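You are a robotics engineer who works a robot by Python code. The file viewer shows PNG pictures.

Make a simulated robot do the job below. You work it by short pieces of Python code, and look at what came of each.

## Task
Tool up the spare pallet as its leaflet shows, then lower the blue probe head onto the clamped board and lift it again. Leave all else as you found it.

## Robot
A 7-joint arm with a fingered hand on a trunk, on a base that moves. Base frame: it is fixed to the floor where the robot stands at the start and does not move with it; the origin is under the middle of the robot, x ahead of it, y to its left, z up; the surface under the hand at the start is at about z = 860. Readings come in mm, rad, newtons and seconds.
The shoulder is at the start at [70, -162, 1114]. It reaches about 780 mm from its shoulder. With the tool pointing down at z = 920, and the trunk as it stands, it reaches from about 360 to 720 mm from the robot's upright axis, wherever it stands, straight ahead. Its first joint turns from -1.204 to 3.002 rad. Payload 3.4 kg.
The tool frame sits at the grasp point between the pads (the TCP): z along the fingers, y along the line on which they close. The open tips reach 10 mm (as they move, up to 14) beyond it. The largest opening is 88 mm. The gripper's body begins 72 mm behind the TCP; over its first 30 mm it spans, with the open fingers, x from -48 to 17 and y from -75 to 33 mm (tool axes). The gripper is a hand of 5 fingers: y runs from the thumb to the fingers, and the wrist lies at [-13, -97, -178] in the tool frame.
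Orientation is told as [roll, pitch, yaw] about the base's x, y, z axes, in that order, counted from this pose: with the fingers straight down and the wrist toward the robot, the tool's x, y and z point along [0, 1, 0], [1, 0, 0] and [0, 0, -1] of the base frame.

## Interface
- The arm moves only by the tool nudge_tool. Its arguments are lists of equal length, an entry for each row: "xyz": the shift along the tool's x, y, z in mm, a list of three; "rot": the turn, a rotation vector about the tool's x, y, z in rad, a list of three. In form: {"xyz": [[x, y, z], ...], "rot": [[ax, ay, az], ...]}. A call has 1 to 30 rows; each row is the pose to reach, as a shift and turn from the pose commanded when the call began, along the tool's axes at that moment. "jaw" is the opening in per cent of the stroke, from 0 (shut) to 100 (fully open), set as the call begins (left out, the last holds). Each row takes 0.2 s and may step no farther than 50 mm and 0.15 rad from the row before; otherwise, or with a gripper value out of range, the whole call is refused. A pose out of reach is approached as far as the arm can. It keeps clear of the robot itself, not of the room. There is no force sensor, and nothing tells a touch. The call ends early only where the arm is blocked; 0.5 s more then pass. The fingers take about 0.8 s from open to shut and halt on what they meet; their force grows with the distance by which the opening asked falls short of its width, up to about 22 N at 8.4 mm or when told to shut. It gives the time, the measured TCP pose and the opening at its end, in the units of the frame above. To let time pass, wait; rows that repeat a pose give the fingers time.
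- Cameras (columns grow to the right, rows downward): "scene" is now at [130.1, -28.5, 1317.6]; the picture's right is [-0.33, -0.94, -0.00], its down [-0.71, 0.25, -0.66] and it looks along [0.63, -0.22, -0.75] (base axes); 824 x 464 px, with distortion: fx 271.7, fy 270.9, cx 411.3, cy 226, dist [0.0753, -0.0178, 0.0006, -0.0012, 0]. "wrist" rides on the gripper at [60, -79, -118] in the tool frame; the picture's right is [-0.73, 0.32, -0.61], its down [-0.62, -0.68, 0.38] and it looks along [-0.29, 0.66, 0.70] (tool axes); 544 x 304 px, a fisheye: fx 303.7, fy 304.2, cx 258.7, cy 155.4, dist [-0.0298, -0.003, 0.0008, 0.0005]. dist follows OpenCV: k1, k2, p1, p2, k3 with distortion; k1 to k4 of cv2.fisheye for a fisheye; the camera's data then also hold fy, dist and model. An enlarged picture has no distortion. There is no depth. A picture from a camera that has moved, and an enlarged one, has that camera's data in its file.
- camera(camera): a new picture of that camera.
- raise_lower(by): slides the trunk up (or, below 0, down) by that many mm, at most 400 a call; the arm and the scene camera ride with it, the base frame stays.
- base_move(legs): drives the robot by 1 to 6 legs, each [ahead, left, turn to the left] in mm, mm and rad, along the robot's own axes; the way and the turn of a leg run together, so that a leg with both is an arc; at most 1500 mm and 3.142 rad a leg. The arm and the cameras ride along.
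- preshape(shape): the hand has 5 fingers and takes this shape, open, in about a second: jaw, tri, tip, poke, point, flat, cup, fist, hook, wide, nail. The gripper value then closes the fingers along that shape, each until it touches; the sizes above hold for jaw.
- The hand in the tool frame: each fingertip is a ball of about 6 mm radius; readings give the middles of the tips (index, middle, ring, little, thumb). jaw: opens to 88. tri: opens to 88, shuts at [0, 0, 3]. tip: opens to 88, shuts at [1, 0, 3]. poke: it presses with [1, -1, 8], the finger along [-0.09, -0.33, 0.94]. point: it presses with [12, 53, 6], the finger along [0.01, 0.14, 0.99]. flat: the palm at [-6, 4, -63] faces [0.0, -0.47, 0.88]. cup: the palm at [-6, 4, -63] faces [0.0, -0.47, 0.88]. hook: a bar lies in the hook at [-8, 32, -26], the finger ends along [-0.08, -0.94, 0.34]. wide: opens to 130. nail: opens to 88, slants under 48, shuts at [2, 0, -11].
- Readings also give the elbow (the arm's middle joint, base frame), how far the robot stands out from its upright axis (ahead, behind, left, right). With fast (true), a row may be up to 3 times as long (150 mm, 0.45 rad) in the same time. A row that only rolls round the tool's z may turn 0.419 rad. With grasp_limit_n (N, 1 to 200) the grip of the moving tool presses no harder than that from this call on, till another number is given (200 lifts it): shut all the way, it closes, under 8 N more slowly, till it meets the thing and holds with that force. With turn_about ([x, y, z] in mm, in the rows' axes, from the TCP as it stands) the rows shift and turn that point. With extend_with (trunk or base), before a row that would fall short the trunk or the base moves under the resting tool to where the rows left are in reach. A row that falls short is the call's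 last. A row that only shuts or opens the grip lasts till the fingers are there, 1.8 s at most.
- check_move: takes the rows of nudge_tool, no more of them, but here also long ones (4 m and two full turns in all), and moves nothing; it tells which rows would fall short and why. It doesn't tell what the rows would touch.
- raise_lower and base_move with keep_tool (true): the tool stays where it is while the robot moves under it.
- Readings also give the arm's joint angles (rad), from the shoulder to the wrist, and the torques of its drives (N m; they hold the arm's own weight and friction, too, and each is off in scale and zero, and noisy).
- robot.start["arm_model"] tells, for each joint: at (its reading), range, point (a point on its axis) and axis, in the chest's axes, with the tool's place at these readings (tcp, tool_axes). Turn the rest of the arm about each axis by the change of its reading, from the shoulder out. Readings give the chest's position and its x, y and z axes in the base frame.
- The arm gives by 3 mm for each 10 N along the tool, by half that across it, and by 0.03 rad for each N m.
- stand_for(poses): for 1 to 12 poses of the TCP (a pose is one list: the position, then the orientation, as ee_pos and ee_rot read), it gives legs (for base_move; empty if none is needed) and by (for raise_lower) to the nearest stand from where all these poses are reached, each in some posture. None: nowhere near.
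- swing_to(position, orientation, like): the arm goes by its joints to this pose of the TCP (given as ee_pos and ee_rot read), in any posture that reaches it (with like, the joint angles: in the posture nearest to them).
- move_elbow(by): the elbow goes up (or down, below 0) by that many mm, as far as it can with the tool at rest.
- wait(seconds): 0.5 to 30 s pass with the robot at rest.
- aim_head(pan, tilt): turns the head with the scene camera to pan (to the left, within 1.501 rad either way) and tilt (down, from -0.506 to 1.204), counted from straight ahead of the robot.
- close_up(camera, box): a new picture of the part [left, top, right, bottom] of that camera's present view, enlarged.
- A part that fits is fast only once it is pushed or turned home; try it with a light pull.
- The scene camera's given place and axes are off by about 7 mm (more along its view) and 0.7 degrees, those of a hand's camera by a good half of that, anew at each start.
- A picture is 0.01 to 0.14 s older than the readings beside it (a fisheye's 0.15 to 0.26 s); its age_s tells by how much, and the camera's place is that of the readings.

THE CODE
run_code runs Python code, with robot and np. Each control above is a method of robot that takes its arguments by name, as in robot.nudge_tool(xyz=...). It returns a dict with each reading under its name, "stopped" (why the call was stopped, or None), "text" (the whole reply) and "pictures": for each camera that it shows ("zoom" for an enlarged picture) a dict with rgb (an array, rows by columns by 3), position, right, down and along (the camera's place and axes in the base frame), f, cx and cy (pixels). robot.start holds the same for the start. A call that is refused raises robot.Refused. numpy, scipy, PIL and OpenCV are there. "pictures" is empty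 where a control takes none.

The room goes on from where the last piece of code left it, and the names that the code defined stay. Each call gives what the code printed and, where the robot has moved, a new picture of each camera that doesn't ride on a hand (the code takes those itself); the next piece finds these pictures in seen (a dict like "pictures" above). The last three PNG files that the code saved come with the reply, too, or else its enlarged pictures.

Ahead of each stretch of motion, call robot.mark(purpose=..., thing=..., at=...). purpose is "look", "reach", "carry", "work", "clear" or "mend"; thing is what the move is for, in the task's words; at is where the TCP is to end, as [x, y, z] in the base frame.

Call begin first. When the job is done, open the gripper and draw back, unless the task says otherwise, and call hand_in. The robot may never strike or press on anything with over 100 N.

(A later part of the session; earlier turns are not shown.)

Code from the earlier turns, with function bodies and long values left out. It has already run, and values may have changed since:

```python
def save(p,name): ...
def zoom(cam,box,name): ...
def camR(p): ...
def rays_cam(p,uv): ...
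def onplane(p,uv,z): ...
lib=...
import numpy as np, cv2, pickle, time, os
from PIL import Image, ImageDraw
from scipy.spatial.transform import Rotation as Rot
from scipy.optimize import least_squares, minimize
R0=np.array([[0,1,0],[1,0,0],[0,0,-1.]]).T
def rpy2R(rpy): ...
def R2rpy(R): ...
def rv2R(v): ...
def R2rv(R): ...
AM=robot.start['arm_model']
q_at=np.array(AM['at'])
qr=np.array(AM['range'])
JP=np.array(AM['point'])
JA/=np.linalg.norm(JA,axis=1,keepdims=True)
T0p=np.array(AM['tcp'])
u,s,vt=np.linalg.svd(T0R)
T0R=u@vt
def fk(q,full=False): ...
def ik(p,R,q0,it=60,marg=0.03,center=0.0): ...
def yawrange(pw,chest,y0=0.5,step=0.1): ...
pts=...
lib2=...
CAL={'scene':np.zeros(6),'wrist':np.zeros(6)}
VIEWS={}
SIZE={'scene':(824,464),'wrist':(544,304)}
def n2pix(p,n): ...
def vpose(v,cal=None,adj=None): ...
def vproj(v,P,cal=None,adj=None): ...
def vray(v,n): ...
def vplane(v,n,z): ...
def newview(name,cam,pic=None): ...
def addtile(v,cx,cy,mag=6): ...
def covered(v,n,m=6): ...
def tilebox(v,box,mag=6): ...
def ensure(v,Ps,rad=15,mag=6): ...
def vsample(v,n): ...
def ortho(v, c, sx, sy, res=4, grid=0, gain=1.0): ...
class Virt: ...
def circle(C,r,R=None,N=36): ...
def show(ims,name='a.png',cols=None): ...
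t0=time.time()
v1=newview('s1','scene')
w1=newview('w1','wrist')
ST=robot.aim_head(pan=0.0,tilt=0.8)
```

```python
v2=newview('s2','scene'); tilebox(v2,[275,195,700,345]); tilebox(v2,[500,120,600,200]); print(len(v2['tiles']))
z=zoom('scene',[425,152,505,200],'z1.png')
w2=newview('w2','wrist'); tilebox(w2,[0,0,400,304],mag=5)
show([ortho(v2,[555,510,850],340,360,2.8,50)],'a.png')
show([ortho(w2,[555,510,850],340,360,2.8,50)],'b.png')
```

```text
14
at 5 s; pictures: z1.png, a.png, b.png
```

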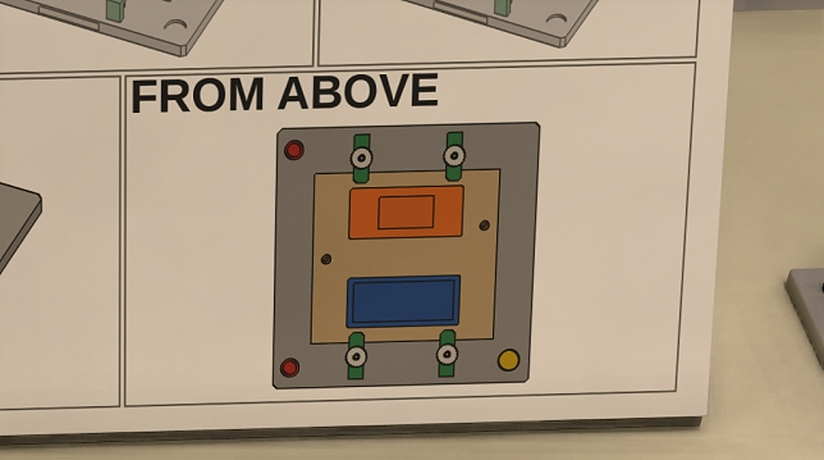

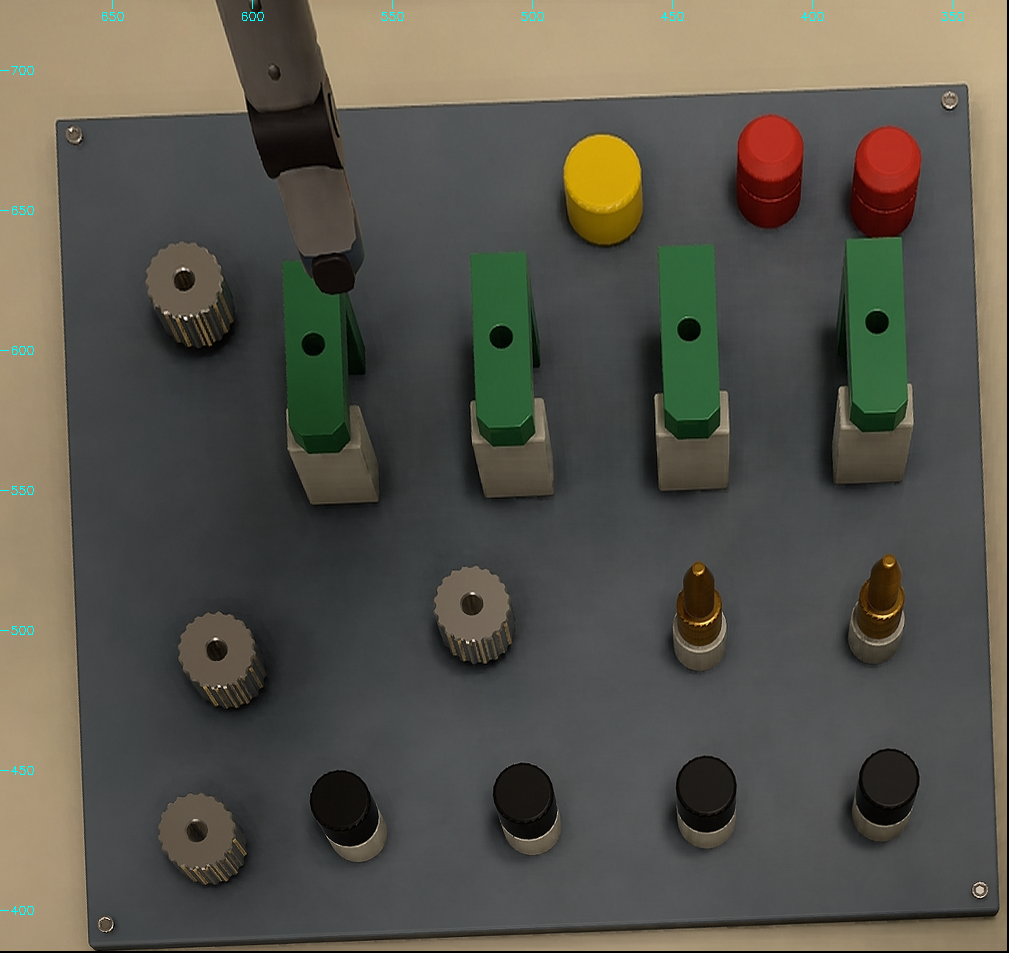

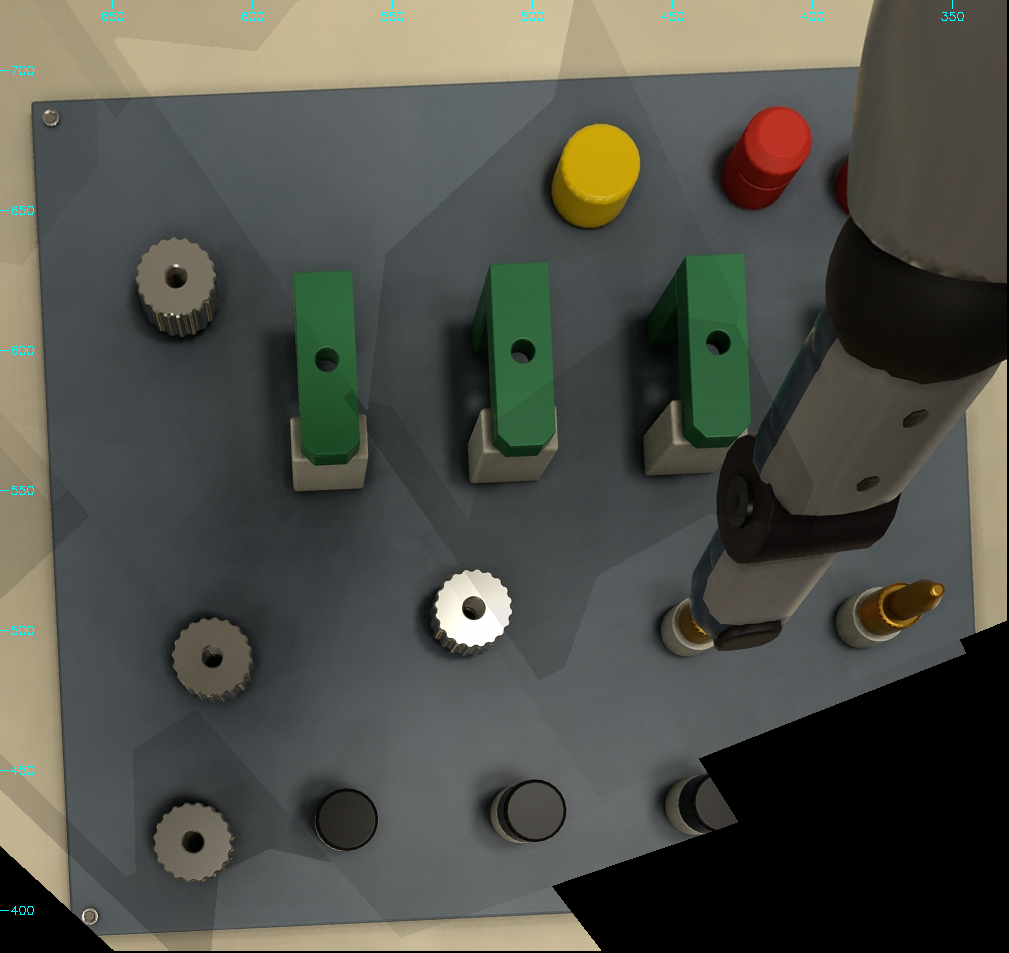

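```python
lib3 = r'''
from scipy.ndimage import gaussian_filter1d, gaussian_filter, map_coordinates
OBS={}   # (view,feature)->(n, sigma_mm, radius/dist)
FEAT={}
def fitcircle(v,C,r,search=6,pol=1,arc=None,band=1.0,rfix=False,res=10,ch=None):
    C=np.array(C,float); S=2*(r+search+band+2)
    im=ortho(v,C,S,S,res); g=im.astype(float).mean(2) if ch is None else im.astype(float)@np.array(ch)
    g=gaussian_filter(np.log(np.maximum(g,0)+12),1.2); c0=np.array([S/2*res,S/2*res])
    a=np.arange(90)*2*np.pi/90
    if arc is not None: a=np.linspace(arc[0],arc[1],70)
    d=np.c_[-np.cos(a),-np.sin(a)]   # row, col for world direction (cos,sin)
    c=c0.copy()
    if search>0:
        gy,gx=np.gradient(gaussian_filter(g,2.0)); o=np.arange(-search*res,search*res+1,2.)
        O=np.stack(np.meshgrid(o,o,indexing='ij'),-1).reshape(-1,1,2)+c0
        best=-1e9
        for rr in ((r*.94,r,r*1.06) if not rfix else (r,)):
            Pn=np.round(O+d*rr*res).astype(int); e=gy[Pn[...,0],Pn[...,1]]*d[:,0]+gx[Pn[...,0],Pn[...,1]]*d[:,1]
            e=e*pol if pol else np.abs(e)
            sc=(np.sign(e)*np.sqrt(np.abs(e))).mean(1); k=sc.argmax()
            if sc[k]>best: best=sc[k]; c=O[k,0]; rb=rr
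        r=rb
    rp=r*res
    for it in range(3):
        b=band*res*(1 if it==0 else 0.7); t=np.arange(-b,b+.01,.5)
        Pn=c+d[:,None,:]*(rp+t)[None,:,None]
        pr=map_coordinates(np.exp(g),[Pn[...,0],Pn[...,1]],order=1); e=np.gradient(pr,axis=1); e=e*pol if pol else np.abs(e)
        k=e[:,1:-1].argmax(1)+1; i=np.arange(len(a)); y0,y1,y2=e[i,k-1],e[i,k],e[i,k+1]
        off=np.clip(0.5*(y0-y2)/(y0-2*y1+y2-1e-9),-1,1); E=c+d*(rp+t[k]+off*.5)[:,None]
        w=np.clip(y1/np.percentile(y1,60),0,1)
        f=lambda x:(np.linalg.norm(E-x[:2],axis=1)-(rp if rfix else x[2]))*w
        s=least_squares(f,[*c,rp],loss='cauchy',f_scale=0.1*res); c=s.x[:2]
        if not rfix: rp=s.x[2]
    err=np.median(np.abs(np.linalg.norm(E-c,axis=1)-rp))/res
    out=np.array([C[0]-(c[0]-c0[0])/res,C[1]-(c[1]-c0[1])/res,C[2]])
    im=(255*(im/255.)**0.7).astype(np.uint8).copy()
    for e_ in c+d[::3]*rp: cv2.circle(im,(int(round(e_[1])),int(round(e_[0]))),1,(0,255,0),-1)
    return out,rp/res,err,im
def observe(v,name,C=None,r=None,sig=0.12,**k):
    F=FEAT[name]; C=F['P'] if C is None else C
    kw=dict(F.get('kw',{})); kw.update(k)
    c,rr,err,im=fitcircle(v,C,r or F['r'],**kw)
    o,_=vpose(v); OBS[(v['name'],name)]=dict(n=vproj(v,c)[0],sig=sig,ra=rr/np.linalg.norm(c-o),err=err,c=c)
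    im=cv2.resize(im,(160,160),interpolation=cv2.INTER_AREA)
    cv2.putText(im,'%s %s'%(v['name'],name),(2,12),0,0.4,(255,255,0),1); cv2.putText(im,'r%.2f e%.2f'%(rr,err),(2,155),0,0.4,(255,255,0),1)
    return im
'''
exec(lib3)
for n,P,r in [('RBL',[642,244,860],5.5),('RFL',[486,238,860],5.5),('RBR',[649,61,860],5.5),('RFR',[493,55,860],5.5),('PL',[564,248,860],4.4),('PR',[607,53,860],4.4),('TAG',[441,9,860],13.6)]:
    FEAT[n]=dict(P=np.array(P,float),r=r,grp='pallet')
FEAT['TAG']['kw']=dict(pol=1,band=0.8)
ims=[]
for v,off in((v1,[0,0,0]),(w1,[3,9,0]),(v2,[0,0,0])):
    for n in ['RBL','RFL','RBR','RFR','PL','PR','TAG']:
        ims.append(observe(v,n,FEAT[n]['P']+off,search=9))
        print(v['name'],n,OBS[(v['name'],n)]['c'])
show(ims,'a.png',7)
```

```text
s1 RBL [641.84 244.08 860.  ]
s1 RFL [485.9 237.9 860. ]
s1 RBR [648.61  61.36 860.  ]
s1 RFR [492.75  55.25 860.  ]
s1 PL [563.66 247.23 860.  ]
s1 PR [607.27  53.51 860.  ]
s1 TAG [441.42   9.64 860.  ]
w1 RBL [645.68 254.29 860.  ]
w1 RFL [487.98 246.76 860.  ]
w1 RBR [653.52  70.02 860.  ]
w1 RFR [496.16  63.02 860.  ]
w1 PL [566.46 256.85 860.  ]
w1 PR [611.73  61.86 860.  ]
w1 TAG [444.86  16.89 860.  ]
s2 RBL [648.34 243.92 860.  ]
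s2 RFL [478.65 229.04 860.  ]
s2 RBR [647.47  59.19 860.  ]
s2 RFR [484.34  46.34 860.  ]
s2 PL [556.57 242.83 860.  ]
s2 PR [601.83  45.06 860.  ]
s2 TAG [445.25  15.26 860.  ]
at 5 s; pictures: a.png
```

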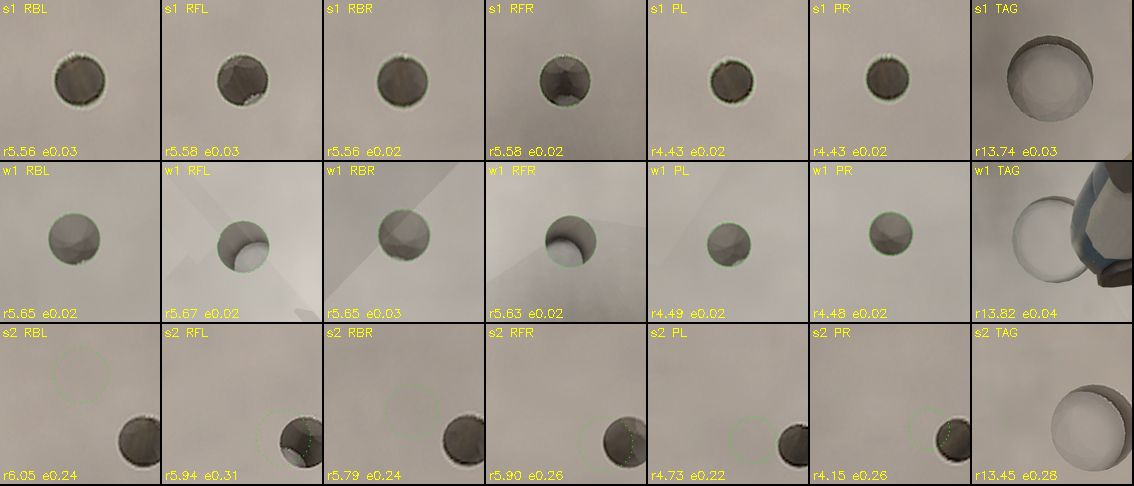

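```python
ims=[]
for n in ['RBL','RFL','RBR','RFR','PL','PR','TAG']:
    ims.append(observe(v2,n,FEAT[n]['P']+[-6,-13,0],search=7)); print(n,OBS[('s2',n)]['c'])
def opix(c,sx,sy,res,uv): return np.array([c[0]+sx/2-uv[1]/res,c[1]+sy/2-uv[0]/res,c[2]])
def tri(obs):
    A=np.zeros((3,3)); b=np.zeros(3)
    for v,n in obs:
        o,d=vray(v,n); M=np.eye(3)-np.outer(d[0],d[0]); A+=M; b+=M@o
    return np.linalg.solve(A,b)
pa={'C1':(876,322),'C2':(689,329),'C3':(501,336),'C4':(313,344),'N1':(472,603),'N2':(197,830),'N3':(217,649),'N4':(184,279),'SBL':(73,135),'SFL':(106,925),'SBR':(950,100),'SFR':(980,890),'Y':(602,170),'K1':(889,779),'K2':(706,786),'K3':(523,793),'K4':(340,800),'D1':(888,155),'D2':(770,143)}
pb={'C2':(718,342),'C3':(523,351),'C4':(327,359),'N1':(474,607),'N2':(193,842),'N3':(212,657),'N4':(176,276),'SBL':(51,117),'SFL':(90,916),'Y':(601,164),'K3':(535,810),'K4':(347,819),'D2':(779,138)}
rad={'C':3.9,'N':3.8,'S':2.8,'Y':13,'K':10,'D':10}
hz={'C':886,'N':870,'S':853,'Y':870,'K':878,'D':875}
for n,uv in pa.items():
    na=vproj(v2,opix([555,510,850],340,360,2.8,uv))[0]
    FEAT[n]=dict(P=vplane(v2,na,hz[n[0]])[0],r=rad[n[0]],grp='tray')
    if n[0] in 'CN':
        ims.append(observe(v2,n,search=2))
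        if n in pb:
            nb=vproj(w2,opix([555,510,850],340,360,2.8,pb[n]))[0]
            ims.append(observe(w2,n,vplane(w2,nb,hz[n[0]])[0],search=2))
show(ims,'a.png',7)
show([ortho(v1,[555,510,880],380,400,2.6,50)],'b.png')
```

```text
RBL [633.77 230.09 860.  ]
RFL [477.59 224.18 860.  ]
RBR [641.01  47.   860.  ]
RFR [484.65  41.35 860.  ]
PL [555.45 233.34 860.  ]
PR [599.52  39.27 860.  ]
TAG [433.39  -4.33 860.  ]
at 5 s; pictures: a.png, b.png
```

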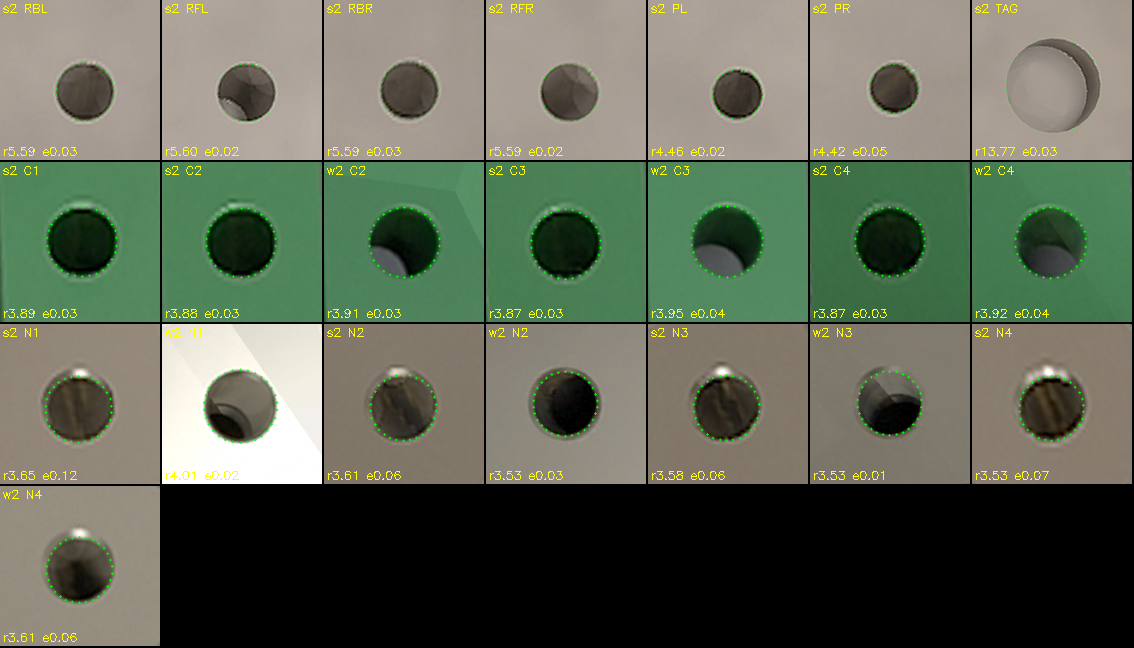

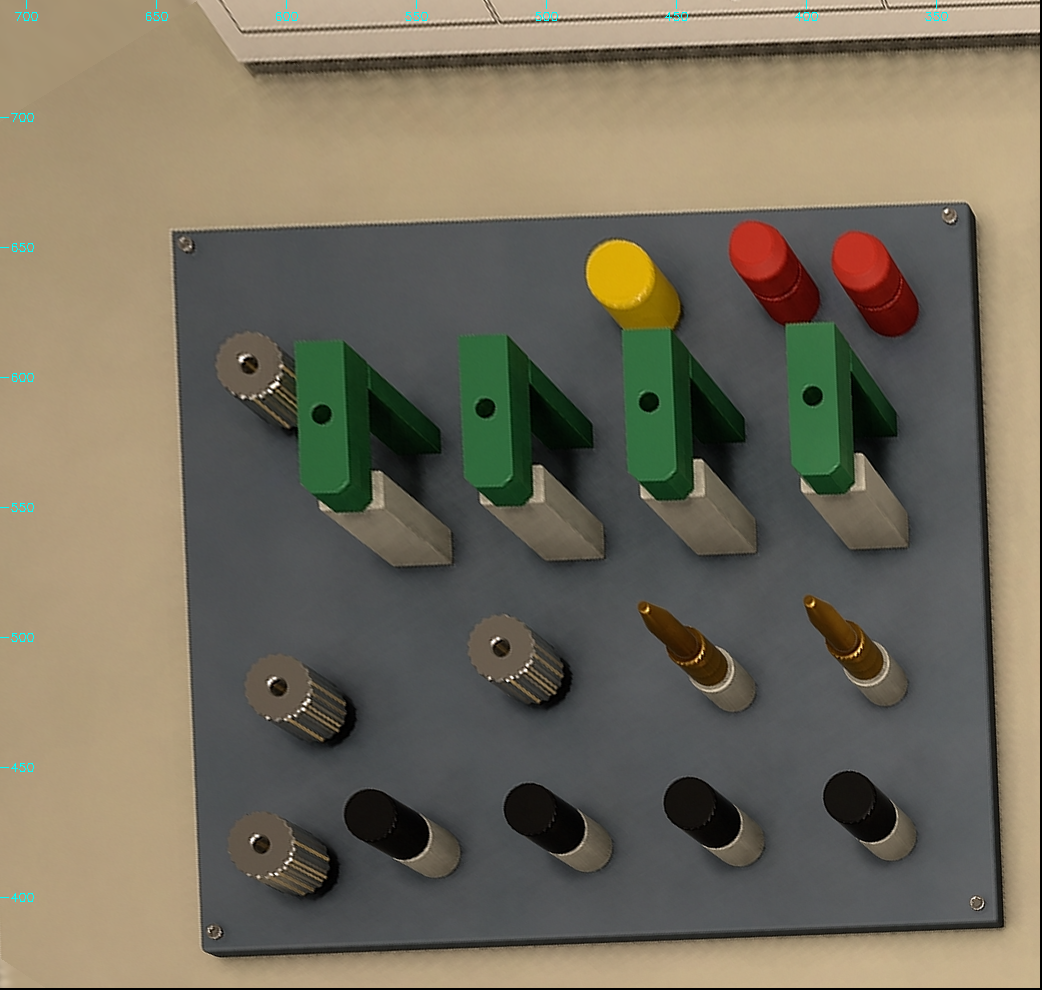

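```python
lib4=r'''
SIGV={'scene':np.array([.4,.4,.4,.001,.001,.001]),'wrist':np.array([.35,.35,.35,.0012,.0012,.0012])}
SIGC={'scene':np.array([4,4,6,.008,.008,.008]),'wrist':np.array([2.5,2.5,3.5,.005,.005,.005])}
SAMEZ=[['RBL','RFL','RBR','RFR','PL','PR','TAG'],['C1','C2','C3','C4'],['N1','N2','N3','N4'],['K1','K2','K3','K4'],['D1','D2']]
def bundle(verbose=True,skip=()):
    obs=[(k,o) for k,o in OBS.items() if k[0] not in skip]
    vs=sorted({k[0] for k,o in obs}); fs=sorted({k[1] for k,o in obs})
    vi={n:12+6*i for i,n in enumerate(vs)}; fi={n:12+6*len(vs)+3*i for i,n in enumerate(fs)}
    x0=np.r_[CAL['scene'],CAL['wrist'],np.concatenate([VIEWS[n]['adj'] for n in vs]),np.concatenate([FEAT[n]['P'] for n in fs])]
    byv={n:[(k[1],o) for k,o in obs if k[0]==n] for n in vs}
    P0={n:FEAT[n]['P'].copy() for n in fs}
    def res(x,split=False):
        out=[];d={}
        for n in vs:
            v=VIEWS[n]; cal=x[:6] if v['cam']=='scene' else x[6:12]; a=x[vi[n]:vi[n]+6]
            o,R=vpose(v,cal,a); P=np.array([x[fi[f]:fi[f]+3] for f,_ in byv[n]]); c=(P-o)@R
            N=np.array([ob['n'] for _,ob in byv[n]]); dd=np.c_[N,np.ones(len(N))]; dd/=np.linalg.norm(dd,axis=1,keepdims=True)
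            e=np.cross(c,dd); sg=np.array([ob['sig'] for _,ob in byv[n]])
            out.append((e/sg[:,None]).ravel()); d[n]=np.linalg.norm(e,axis=1)
            out.append(a/(SIGV[v['cam']]*v.get('loose',1)))
        out+= [x[:6]/SIGC['scene'],x[6:12]/SIGC['wrist']]
        for g in SAMEZ:
            z=np.array([x[fi[f]+2] for f in g if f in fi])
            if len(z)>1: out.append((z-z.mean())/0.08)
        out.append(np.concatenate([(x[fi[f]:fi[f]+3]-P0[f])/100 for f in fs]))
        return d if split else np.concatenate(out)
    sc=np.r_[np.tile([1,1,1,.002,.002,.002],2+len(vs)),np.ones(3*len(fs))]
    s=least_squares(res,x0,x_scale=sc,loss='soft_l1',f_scale=2.5,max_nfev=25); x=s.x
    CAL['scene']=x[:6].copy(); CAL['wrist']=x[6:12].copy()
    cov=np.linalg.inv(s.jac.T@s.jac); sd=np.sqrt(np.diag(cov))
    for n in vs: VIEWS[n]['adj']=x[vi[n]:vi[n]+6].copy()
    for f in fs: FEAT[f]['P']=x[fi[f]:fi[f]+3].copy(); FEAT[f]['sd']=sd[fi[f]:fi[f]+3]
    m=np.array([1,1,1,1e3,1e3,1e3])
    print('cost',round(s.cost,1),'scene',CAL['scene']*m,sd[:6]*m); print('wrist',CAL['wrist']*m,sd[6:12]*m)
    if verbose:
        d=res(x,True)
        for n in vs[-40:]: print(n,'adj',VIEWS[n]['adj']*m,'res max %.2f %s mean %.2f'%(d[n].max(),byv[n][d[n].argmax()][0],d[n].mean()))
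        for f in fs:
            rr=[o['ra']*np.linalg.norm(FEAT[f]['P']-vpose(VIEWS[k[0]])[0]) for k,o in obs if k[1]==f and 'ra' in o]
            print(f,FEAT[f]['P'],FEAT[f]['sd'],'r %.2f'%np.median(rr) if rr else '',len(rr))
'''
exec(lib4)
pc={'C1':(812,396),'C2':(648,402),'C3':(485,408),'C4':(322,413),'N1':(501,647),'N2':(261,844),'N3':(278,686),'N4':(248,364)}
ims=[]
for n,uv in pc.items():
    na=vproj(v1,opix([555,510,880],380,400,2.6,uv))[0]
    ims.append(observe(v1,n,vplane(v1,na,hz[n[0]])[0],search=2))
for k,o in OBS.items():
    if k[1][0]=='N': o['sig']=0.3
    if k[1]=='TAG': o['sig']=0.25
show(ims,'a.png',8)
bundle()
```

```text
cost 11.9 scene [-3.36  0.61  9.73 -1.72 -6.85 -6.19] [1.61 2.16 2.3  1.27 1.41 1.43]
wrist [-2.58  6.87 -0.24 -3.02 -1.16 -4.8 ] [2.09 1.64 2.11 1.93 2.1  1.8 ]
s1 adj [ 0.04 -0.36 -0.18 -0.74 -0.01 -0.44] res max 0.23 N2 mean 0.06
s2 adj [ 0.18  0.35  0.16  0.7  -0.33  0.52] res max 0.12 N1 mean 0.04
w1 adj [-0.11  0.06  0.26  0.04 -0.08  0.16] res max 0.05 RFL mean 0.03
w2 adj [ 0.03 -0.08 -0.33 -0.21  0.33 -0.06] res max 0.26 N2 mean 0.09
C1 [572.76 391.03 892.19] [1.54 1.32 2.68] r 3.73 2
C2 [569.9  451.03 892.19] [1.56 1.34 2.69] r 3.76 3
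C3 [567.01 510.97 892.19] [1.59 1.37 2.69] r 3.75 3
C4 [564.2  570.99 892.17] [1.62 1.41 2.69] r 3.74 3
N1 [493.05 522.82 874.61] [1.63 1.41 2.7 ] r 3.55 3
N2 [416.87 613.8  874.61] [1.69 1.49 2.7 ] r 3.43 3
N3 [477.08 607.71 874.6 ] [1.67 1.47 2.7 ] r 3.42 3
N4 [599.98 619.68 874.6 ] [1.73 1.46 2.7 ] r 3.44 3
PL [549.59 248.75 869.61] [1.51 1.29 2.67] r 4.29 3
PR [593.56  62.65 869.58] [1.56 1.26 2.68] r 4.27 3
RBL [624.87 246.37 869.6 ] [1.53 1.27 2.68] r 5.37 3
RBR [633.29  70.56 869.59] [1.58 1.26 2.68] r 5.37 3
RFL [474.87 239.13 869.6 ] [1.51 1.32 2.67] r 5.39 3
RFR [483.28  63.4  869.57] [1.54 1.3  2.67] r 5.38 3
TAG [434.36  19.   869.58] [1.57 1.34 2.68] r 13.24 3
at 5 s; pictures: a.png
```

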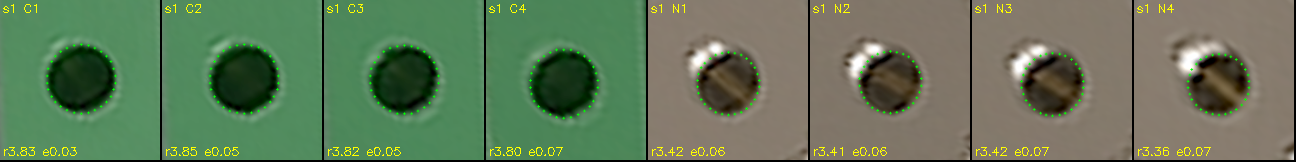

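```python
ims=[]
guess={'K1':[437,381,877],'K2':[434.5,441,877],'K3':[431.5,501,877],'K4':[428.5,561,877]}
for n in ['K1','K2','K3','K4','Y','D1','D2','SBL','SFL','SBR','SFR']: pass
pc.update({'K1':(849,796),'K2':(690,802),'K3':(529,808),'K4':(369,814),'Y':(618,272),'D1':(858,258),'D2':(756,248),'SBL':(186,245),'SFL':(214,932),'SBR':(950,215),'SFR':(977,903),'T1':(810,602),'T2':(645,608)})
pa.update({'T1':(889,563),'T2':(699,569)})
def nom(v,c,sx,sy,res,uv): return vproj(v,opix(c,sx,sy,res,uv),cal=np.zeros(6),adj=np.zeros(6))[0]
for n in ['K1','K2','K3','K4','Y','D1','D2','SBL','SFL','SBR','SFR','T1','T2']:
    o=[(v1,nom(v1,[555,510,880],380,400,2.6,pc[n])),(v2,nom(v2,[555,510,850],340,360,2.8,pa[n]))]
    if n in pb: o.append((w2,nom(w2,[555,510,850],340,360,2.8,pb[n])))
    FEAT.setdefault(n,dict(r=2,grp='tray'))['P']=tri(o); print(n,FEAT[n]['P'])
K=FEAT['K1']['P']; T=FEAT['T1']['P']
def ladder(V,P,zs,r):
    for z in zs:
        c=np.array([P[0],P[1],z]); d=V.R[:,0]; u=V.pix([c-d*r,c+d*r,c])
        for q in u: cv2.circle(V.im,(int(round(q[0])),int(round(q[1]))),1,(0,255,0),-1)
        cv2.putText(V.im,'%g'%z,(int(u[1,0])+4,int(u[1,1])+4),0,0.35,(0,255,255),1)
    return V
show([ladder(Virt(v,P-[0,0,dz],44,56,8,1.6),P,np.arange(850,905,5),13) for P,dz in((K,12),(T,22)) for v in(v1,v2)]+[Virt(w2,T-[0,0,22],44,56,8,1.6),Virt(w2,FEAT['K3']['P']-[0,0,12],44,56,8,1.6)],'a.png',3)
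```

```text
K1 [432.77 384.22 881.71]
K2 [430.05 444.12 881.5 ]
K3 [426.93 504.11 881.93]
K4 [423.96 563.94 882.12]
Y [638.9  480.94 872.96]
D1 [640.95 386.08 876.97]
D2 [644.28 424.93 877.02]
SBL [663.63 664.61 859.05]
SFL [391.58 650.69 859.69]
SBR [677.7  362.78 859.59]
SFR [406.16 349.82 859.86]
T1 [492.26 386.95 897.65]
T2 [489.76 446.85 897.51]
at 5 s; pictures: a.png
```

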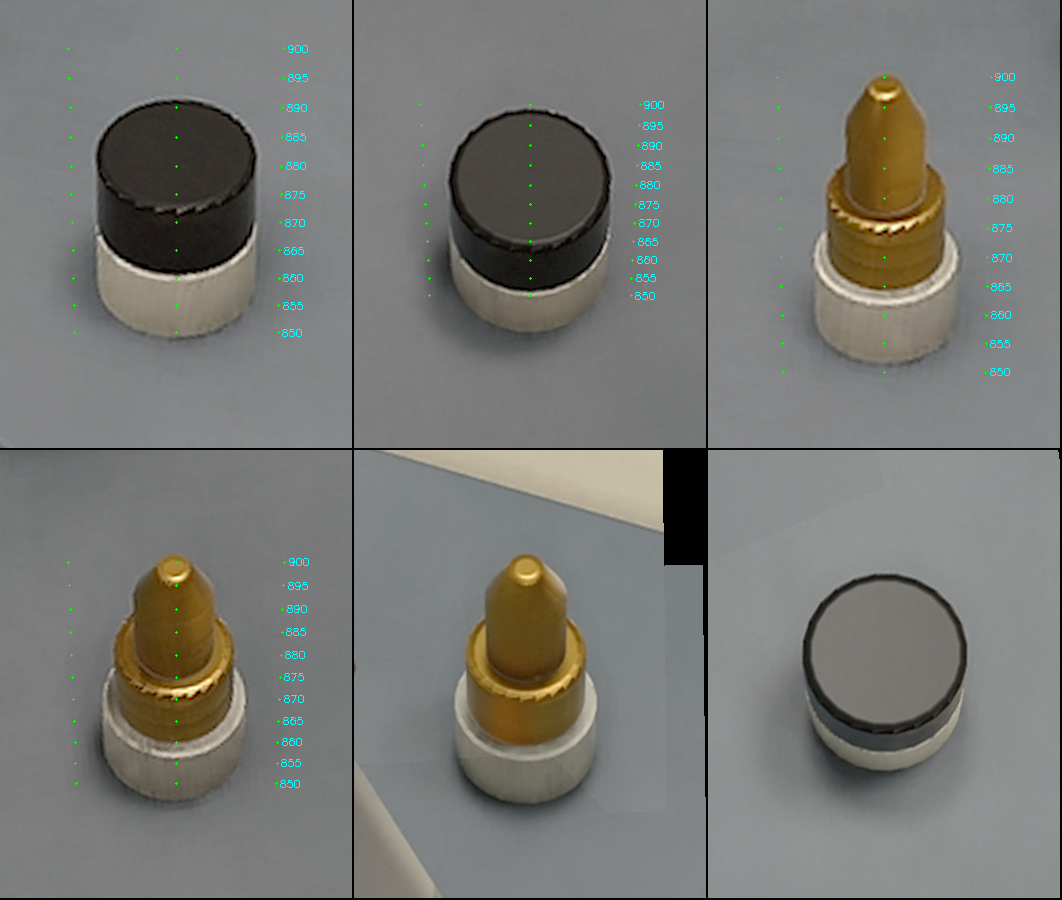

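```python
lib5=r'''
from scipy.spatial.transform import Slerp
LOG=[]
def meas(): return np.array(ST['ee_pos'],float),rpy2R(ST['ee_rot'])
def yawR(y): return rpy2R([0,0,y])
def setcmd(p=None,R=None):
    global CMD
    m=meas(); CMD=(m[0] if p is None else np.array(p,float),m[1] if R is None else R)
def brief(tag=''):
    p,R=meas()
    print(tag,'t',ST['t'],'pos',p,'rot',ST['ee_rot'],'err',p-CMD[0],'rerr',R2rv(R@CMD[1].T)*1e3,'w',ST['width'],'STOP: %s'%ST['stopped'] if ST['stopped'] else '')
def rows(poses,**k):
    global ST,CMD
    p0,Rc=CMD
    xyz=[(Rc.T@(np.array(p,float)-p0)).round(3).tolist() for p,R in poses]; rot=[R2rv(Rc.T@R).round(5).tolist() for p,R in poses]
    ST=robot.nudge_tool(xyz=xyz,rot=rot,**k); CMD=(np.array(poses[-1][0],float),poses[-1][1])
    LOG.append((CMD,{a:b for a,b in ST.items() if a!='pictures'}))
    if ST['stopped'] or 'short' in ST['text']: print('!!',ST['text'])
    return ST
def path(pts,R1=None,v=40,w=0.13,blend=25,acc=14,vend=4,rspan=(0,1),start=None):
    # smooth path through via points with rounded corners; the turn is spread over rspan of its length
    p0,Rc=start or CMD; P=[p0]+[np.array(p,float) for p in pts]; R1=Rc if R1 is None else R1
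    D=[P[0]]
    for i in range(1,len(P)-1):
        a,b=P[i-1]-P[i],P[i+1]-P[i]; la,lb=np.linalg.norm(a),np.linalg.norm(b)
        if min(la,lb)<1e-6: continue
        A=P[i]+a/la*min(blend,la*.5); B=P[i]+b/lb*min(blend,lb*.5)
        for t in np.linspace(0,1,12): D.append((1-t)**2*A+2*t*(1-t)*P[i]+t*t*B)
    D.append(P[-1]); D=np.array(D); s=np.r_[0,np.cumsum(np.linalg.norm(np.diff(D,axis=0),axis=1))]; L=max(s[-1],1e-6)
    rv=R2rv(R1@Rc.T) if not isinstance(R1,tuple) else None; ang=np.linalg.norm(rv)
    vm=min(v,w*L*(rspan[1]-rspan[0])/max(ang,1e-9)/1.25)
    n=1
    while True:
        i=np.arange(n); a_=min(acc,vm*.5); st=np.minimum(np.minimum(vm,a_*(i+.7)),min(vend,vm*.5)+a_*(n-1-i))
        if st.sum()>=L: break
        n+=1
    ss=np.cumsum(st)/st.sum()*L; out=[]
    for x in ss:
        u=np.clip((x/L-rspan[0])/(rspan[1]-rspan[0]),0,1); u=0.5*u+0.5*u*u*(3-2*u)
        out.append((np.array([np.interp(x,s,D[:,j]) for j in range(3)]),rv2R(rv*u)@Rc))
    out[-1]=(P[-1],R1); return out
def chk(poses):
    p0,Rc=CMD
    r=robot.check_move(xyz=[(Rc.T@(p-p0)).round(3).tolist() for p,R in poses],rot=[R2rv(Rc.T@R).round(5).tolist() for p,R in poses])
    return r['text']
def tips():
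    p,R=meas(); return p+np.array(ST['fingertips'])@R.T
'''
exec(lib5)
setcmd(R=rpy2R([0,0,-0.004]))
tgt=np.array([432.8,384.2,930])
ps=path([[445,400,975],tgt],yawR(0.9),blend=40,rspan=(0,0.9))
print(len(ps),chk(ps))
robot.mark(purpose='reach',thing='first black rest button',at=tgt.tolist())
ST=robot.preshape(shape='tri'); print(ST['text'])
rows(ps,jaw=45); print(ST['text']); brief()
```

```text
12 every row is in reach
fingertips at the last pose, as now bent (base frame): [[458.0, 427.0, 929.0], [470.0, 419.0, 928.0], [481.0, 410.0, 931.0], [490.0, 400.0, 947.0], [400.0, 346.0, 930.0]]
t: 6.4
ee_pos: [497.2, 518.5, 1059.4]
ee_rot: [0.001, 0.001, -0.006]
width: 86.2
shape: tri
fingertips: [[6.8, 48.5, 2.6], [-7.6, 50.3, 2.0], [-21.4, -4.9, -42.2], [-30.4, -8.1, -48.0], [-0.1, -49.7, 1.2]]
joint angles: [2.176, 0.171, -1.749, 1.916, 1.47, -1.41, 1.758]
joint torques: [10.34, 1.18, 3.65, -2.05, -0.55, -0.23, -0.23]
elbow: [385.7, 248.5, 1281.2]
trunk travel left (down, up): [-600.0, 340.0]
robot x, y, heading: [57.3, 438.2, 0.0]
stands out: [500.0, 261.0, 261.0, 261.0]
chest position: [61.4, 435.8, 1113.6]
chest axes: [[1.0, -0.0029, -0.0007], [0.0029, 1.0, 0.0007], [0.0007, -0.0007, 1.0]]
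head pan, tilt: [0.002, 0.801]
t: 9.3
ee_pos: [432.5, 384.4, 930.1]
ee_rot: [0.002, -0.003, 0.896]
width: 40.0
shape: tri
fingertips: [[7.1, 25.7, 4.3], [-6.5, 25.7, 2.9], [-21.3, -6.3, -45.6], [-30.8, -6.6, -51.9], [-0.2, -27.0, 2.6]]
joint angles: [1.974, 0.864, -2.068, 2.443, 1.082, -0.771, 0.899]
joint torques: [9.19, -1.75, 3.55, -0.26, -0.23, 0.22, -0.23]
elbow: [336.4, 56.0, 1187.6]
joints allow a turn about the tool's z of: [0.175, -0.349]
trunk travel left (down, up): [-600.0, 340.0]
robot x, y, heading: [57.3, 438.2, 0.0]
stands out: [425.0, 261.0, 261.0, 453.0]
chest position: [61.5, 435.7, 1115.1]
chest axes: [[1.0, -0.0029, -0.0006], [0.0029, 1.0, 0.0016], [0.0005, -0.0016, 1.0]]
head pan, tilt: [0.002, 0.801]
 t 9.3 pos [432.5 384.4 930.1] rot [0.002, -0.003, 0.896] err [-0.3  0.2  0.1] rerr [ 3.59 -0.31 -4.  ] w 40.0
at 9 s; pictures: scene
```

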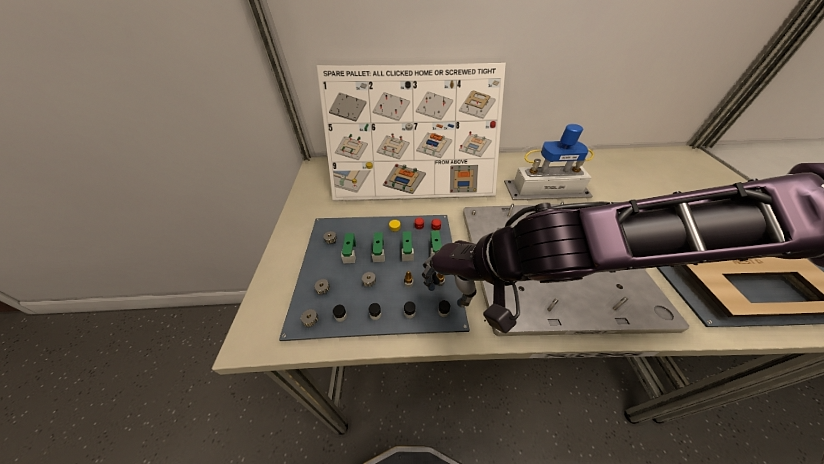

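```python
for n in ['K1','K2','K3','K4']: FEAT[n]['r']=9.3; FEAT[n]['kw']=dict(pol=-1,band=0.6); 
w3=newview('w3','wrist'); s3=newview('s3','scene')
names=['K1','K2','K3','K4','N1','N2','N3','N4','C1','C2','C3','C4']
ensure(w3,[FEAT[n]['P'] for n in names],13,mag=4); print(len(w3['tiles']))
ensure(s3,[FEAT[n]['P'] for n in ['N1','C3','K1','RFL','RFR']]+[meas()[0]],25); print(len(s3['tiles']))
Image.fromarray(w3['pic']['rgb']).resize((1088,608),Image.LANCZOS).save('w.png')
tp=tips()
Vs=[Virt(s3,meas()[0]+[0,0,10],130,130,5,1.8),Virt(w3,meas()[0],90,90,7,1.8)]
for V in Vs:
    for t in tp[[0,1,4]]: V.circ(t,6,R=V.R)
show(Vs,'a.png')
```

```text
6
5
at 9 s; pictures: w.png, a.png
```

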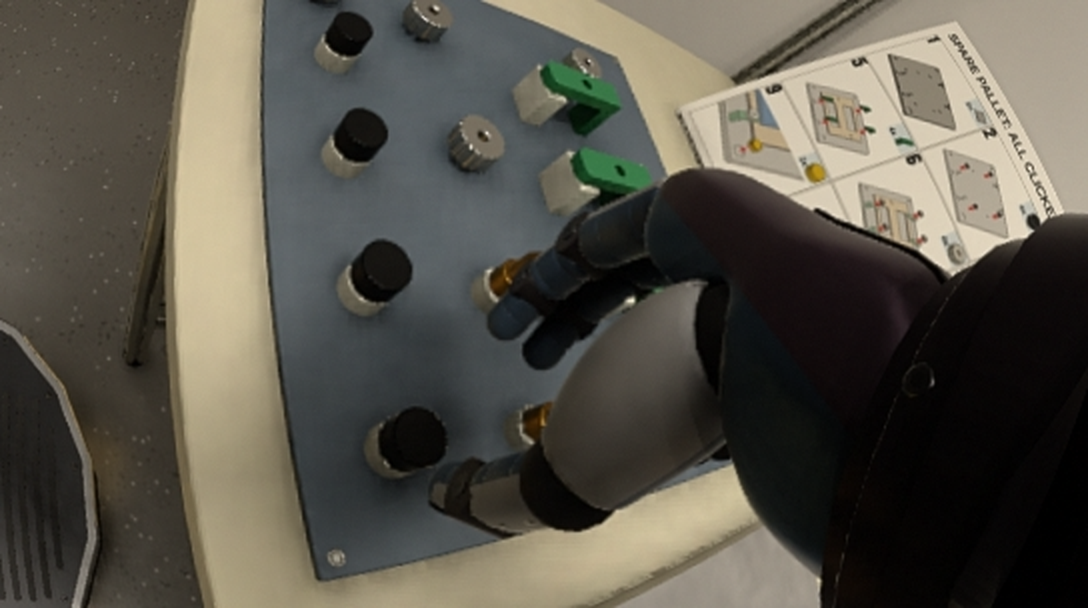

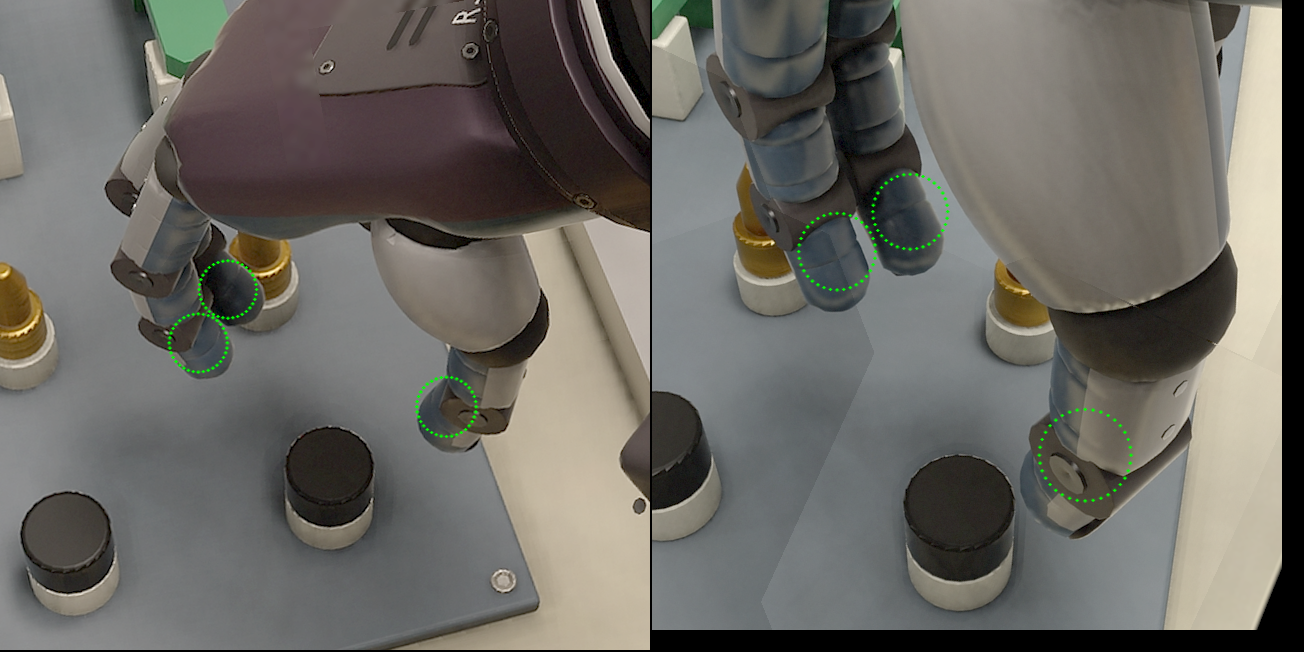

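```python
ims=[]
for n in ['K1','K2','K3','K4']: FEAT[n]['r']=10; FEAT[n]['kw']=dict(pol=-1,band=0.6)
for n in ['K1','K2','K3','K4']:
    for v in (v1,v2,w2,w3,s3):
        if v is w2 and n in('K1','K2'): continue
        if v is s3 and n=='K4': continue
        ims.append(observe(v,n,r=9.2,search=2 if v is not w3 else 4,sig=0.2))
for n in ['N1','N3','C3','C4']: ims.append(observe(w3,n,search=4,sig=.25))
for n in ['N1','C3','C4','RFL','RFR']: ims.append(observe(s3,n,search=2,sig=.3 if n[0]=='N' else .12))
show(ims,'a.png',8)
```

```text
at 9 s; pictures: a.png
```

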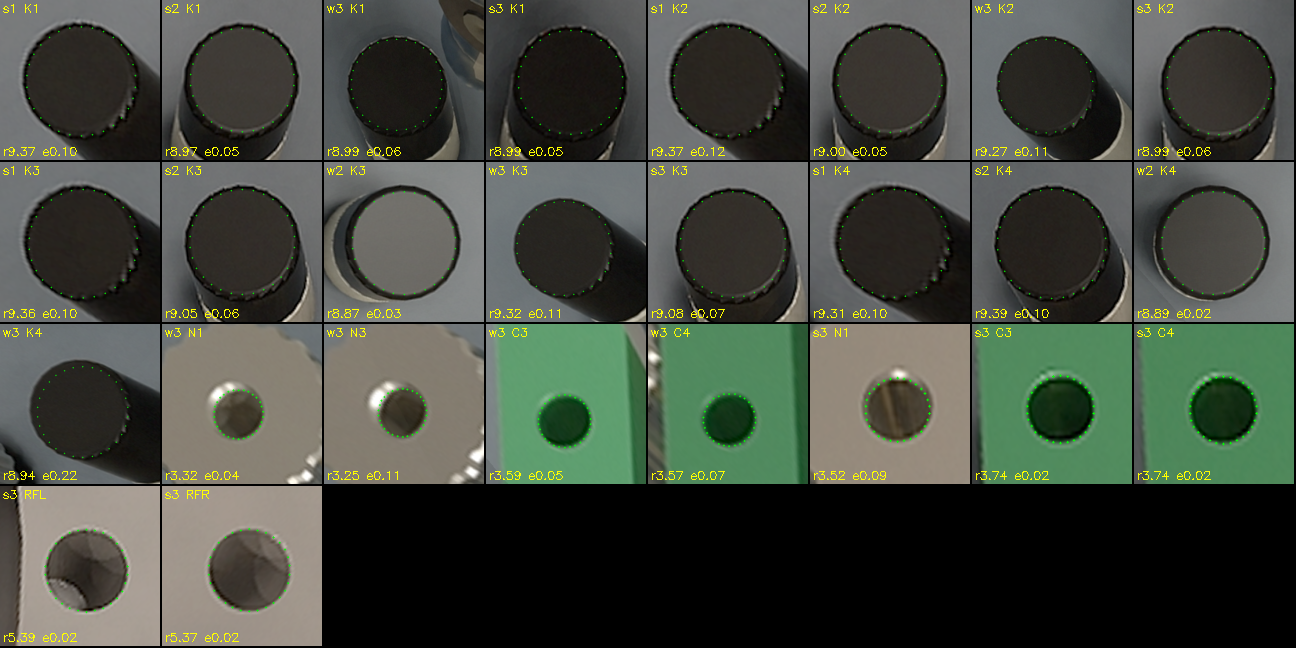

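```python
del OBS[('w3','K4')]
for k,o in OBS.items():
    if k[1][0]=='K': o['sig']=0.3
bundle()
tp=tips()
Vs=[Virt(s3,meas()[0],80,60,10,1.8),Virt(w3,meas()[0],80,60,10,1.8)]
for V in Vs:
    for t in tp[[0,1,4]]: V.circ(t,6,R=V.R)
show(Vs,'a.png')
```

```text
cost 12.9 scene [-3.95 -1.94  4.66 -1.65 -6.9  -5.93] [0.85 1.95 1.98 1.18 1.2  1.26]
wrist [-0.24  6.25 -5.23 -2.28 -0.12 -4.59] [1.67 1.18 1.88 1.68 1.67 1.57]
s1 adj [ 0.13 -0.1  -0.13 -0.68 -0.08 -0.41] res max 0.21 K1 mean 0.07
s2 adj [-0.    0.11  0.1   0.27 -0.06  0.24] res max 0.17 K3 mean 0.06
s3 adj [-0.02  0.08  0.03  0.38 -0.19  0.24] res max 0.16 K3 mean 0.07
w1 adj [-0.13 -0.05  0.19 -0.1   0.57 -0.18] res max 0.07 TAG mean 0.04
w2 adj [ 0.08  0.   -0.5   0.18  0.41 -0.08] res max 0.21 N2 mean 0.11
w3 adj [-0.03 -0.02  0.25  0.46 -0.73  0.36] res max 0.18 K1 mean 0.11
C1 [571.13 391.07 897.09] [0.69 0.7  2.61] r 3.74 2
C2 [568.29 451.14 897.1 ] [0.7  0.73 2.61] r 3.76 3
C3 [565.4  511.14 897.09] [0.74 0.76 2.61] r 3.75 5
C4 [562.59 571.2  897.08] [0.78 0.8  2.61] r 3.74 5
K1 [431.11 384.35 886.47] [0.66 0.68 2.6 ] r 9.02 4
K2 [428.18 444.3  886.47] [0.68 0.72 2.6 ] r 9.16 4
K3 [425.28 504.32 886.48] [0.71 0.75 2.6 ] r 9.09 5
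K4 [422.24 564.32 886.47] [0.76 0.8  2.6 ] r 9.33 3
N1 [491.35 523.01 879.55] [0.74 0.76 2.62] r 3.52 5
N2 [415.13 614.07 879.56] [0.8  0.86 2.62] r 3.43 3
N3 [475.42 607.98 879.56] [0.8  0.86 2.62] r 3.37 4
N4 [598.4  619.92 879.55] [0.89 0.88 2.62] r 3.44 3
PL [547.89 248.64 874.47] [0.66 0.67 2.59] r 4.29 3
PR [591.86  62.33 874.45] [0.76 0.72 2.59] r 4.27 3
RBL [623.26 246.24 874.46] [0.72 0.69 2.59] r 5.38 3
RBR [631.64  70.24 874.46] [0.8  0.73 2.59] r 5.37 3
RFL [473.09 239.03 874.46] [0.63 0.66 2.59] r 5.40 4
RFR [481.46  63.11 874.45] [0.69 0.69 2.59] r 5.38 4
TAG [432.47  18.68 874.45] [0.73 0.72 2.59] r 13.26 3
at 9 s; pictures: a.png
```

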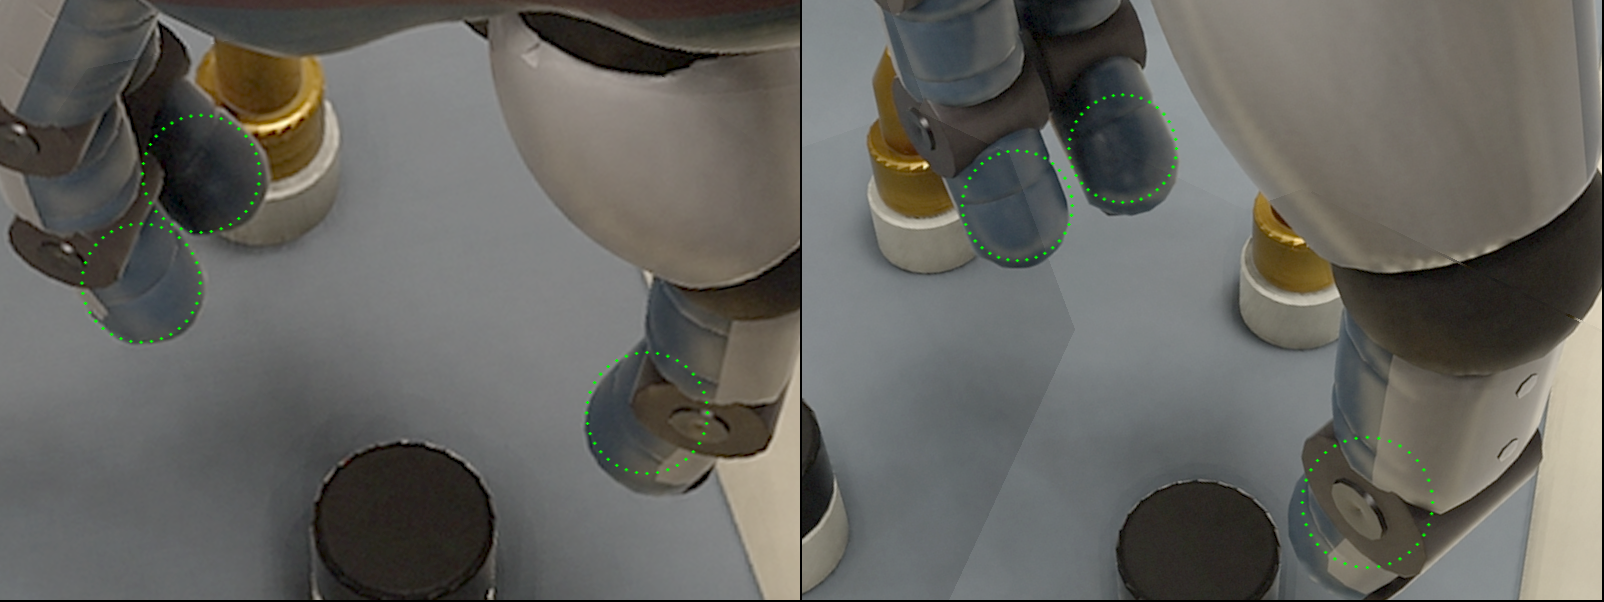

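```python
K=FEAT['K1']['P']; g=np.array([K[0],K[1],886.7])
robot.mark(purpose='reach',thing='first black rest button',at=g.tolist())
rows(path([[g[0],g[1],905],g],v=20),jaw=38); brief()
print(ST['fingertips'])
rows([CMD],jaw=0); brief(); print(ST['fingertips'],ST['joint torques'])
w4=newview('w4','wrist'); s4=newview('s4','scene')
ensure(w4,[K],20,4); ensure(s4,[K],20)
Vs=[Virt(s4,K,60,60,10,1.8),Virt(w4,K,60,60,10,1.8)]
for V in Vs:
    for t in tips()[[0,1,4]]: V.circ(t,6,R=V.R)
    V.circ(K-[0,0,12],10,(255,0,0)); V.circ(K,9,(255,0,0))
show(Vs,'a.png')
```

```text
t 11.0 pos [429.2 385.3 887.4] rot [0.001, -0.004, 0.896] err [-1.91  0.95  0.7 ] rerr [ 3.75 -1.71 -4.  ] w 34.3 
[[6.7, 22.0, 2.6], [-7.1, 22.8, 2.6], [-21.3, -6.3, -45.6], [-30.8, -6.6, -51.9], [0.5, -23.2, 2.2]]
 t 12.7 pos [428.8 385.5 887.4] rot [0.002, -0.003, 0.896] err [-2.31  1.15  0.7 ] rerr [ 3.59 -0.31 -4.  ] w 12.8 
[[6.3, 10.8, 3.4], [-8.3, 10.5, 2.5], [-21.2, -5.5, -50.2], [-30.0, -6.8, -55.7], [1.2, -13.3, 1.7]] [8.74, -1.8, 3.78, 0.44, -0.54, -0.1, -0.22]
at 13 s; pictures: scene, a.png
```

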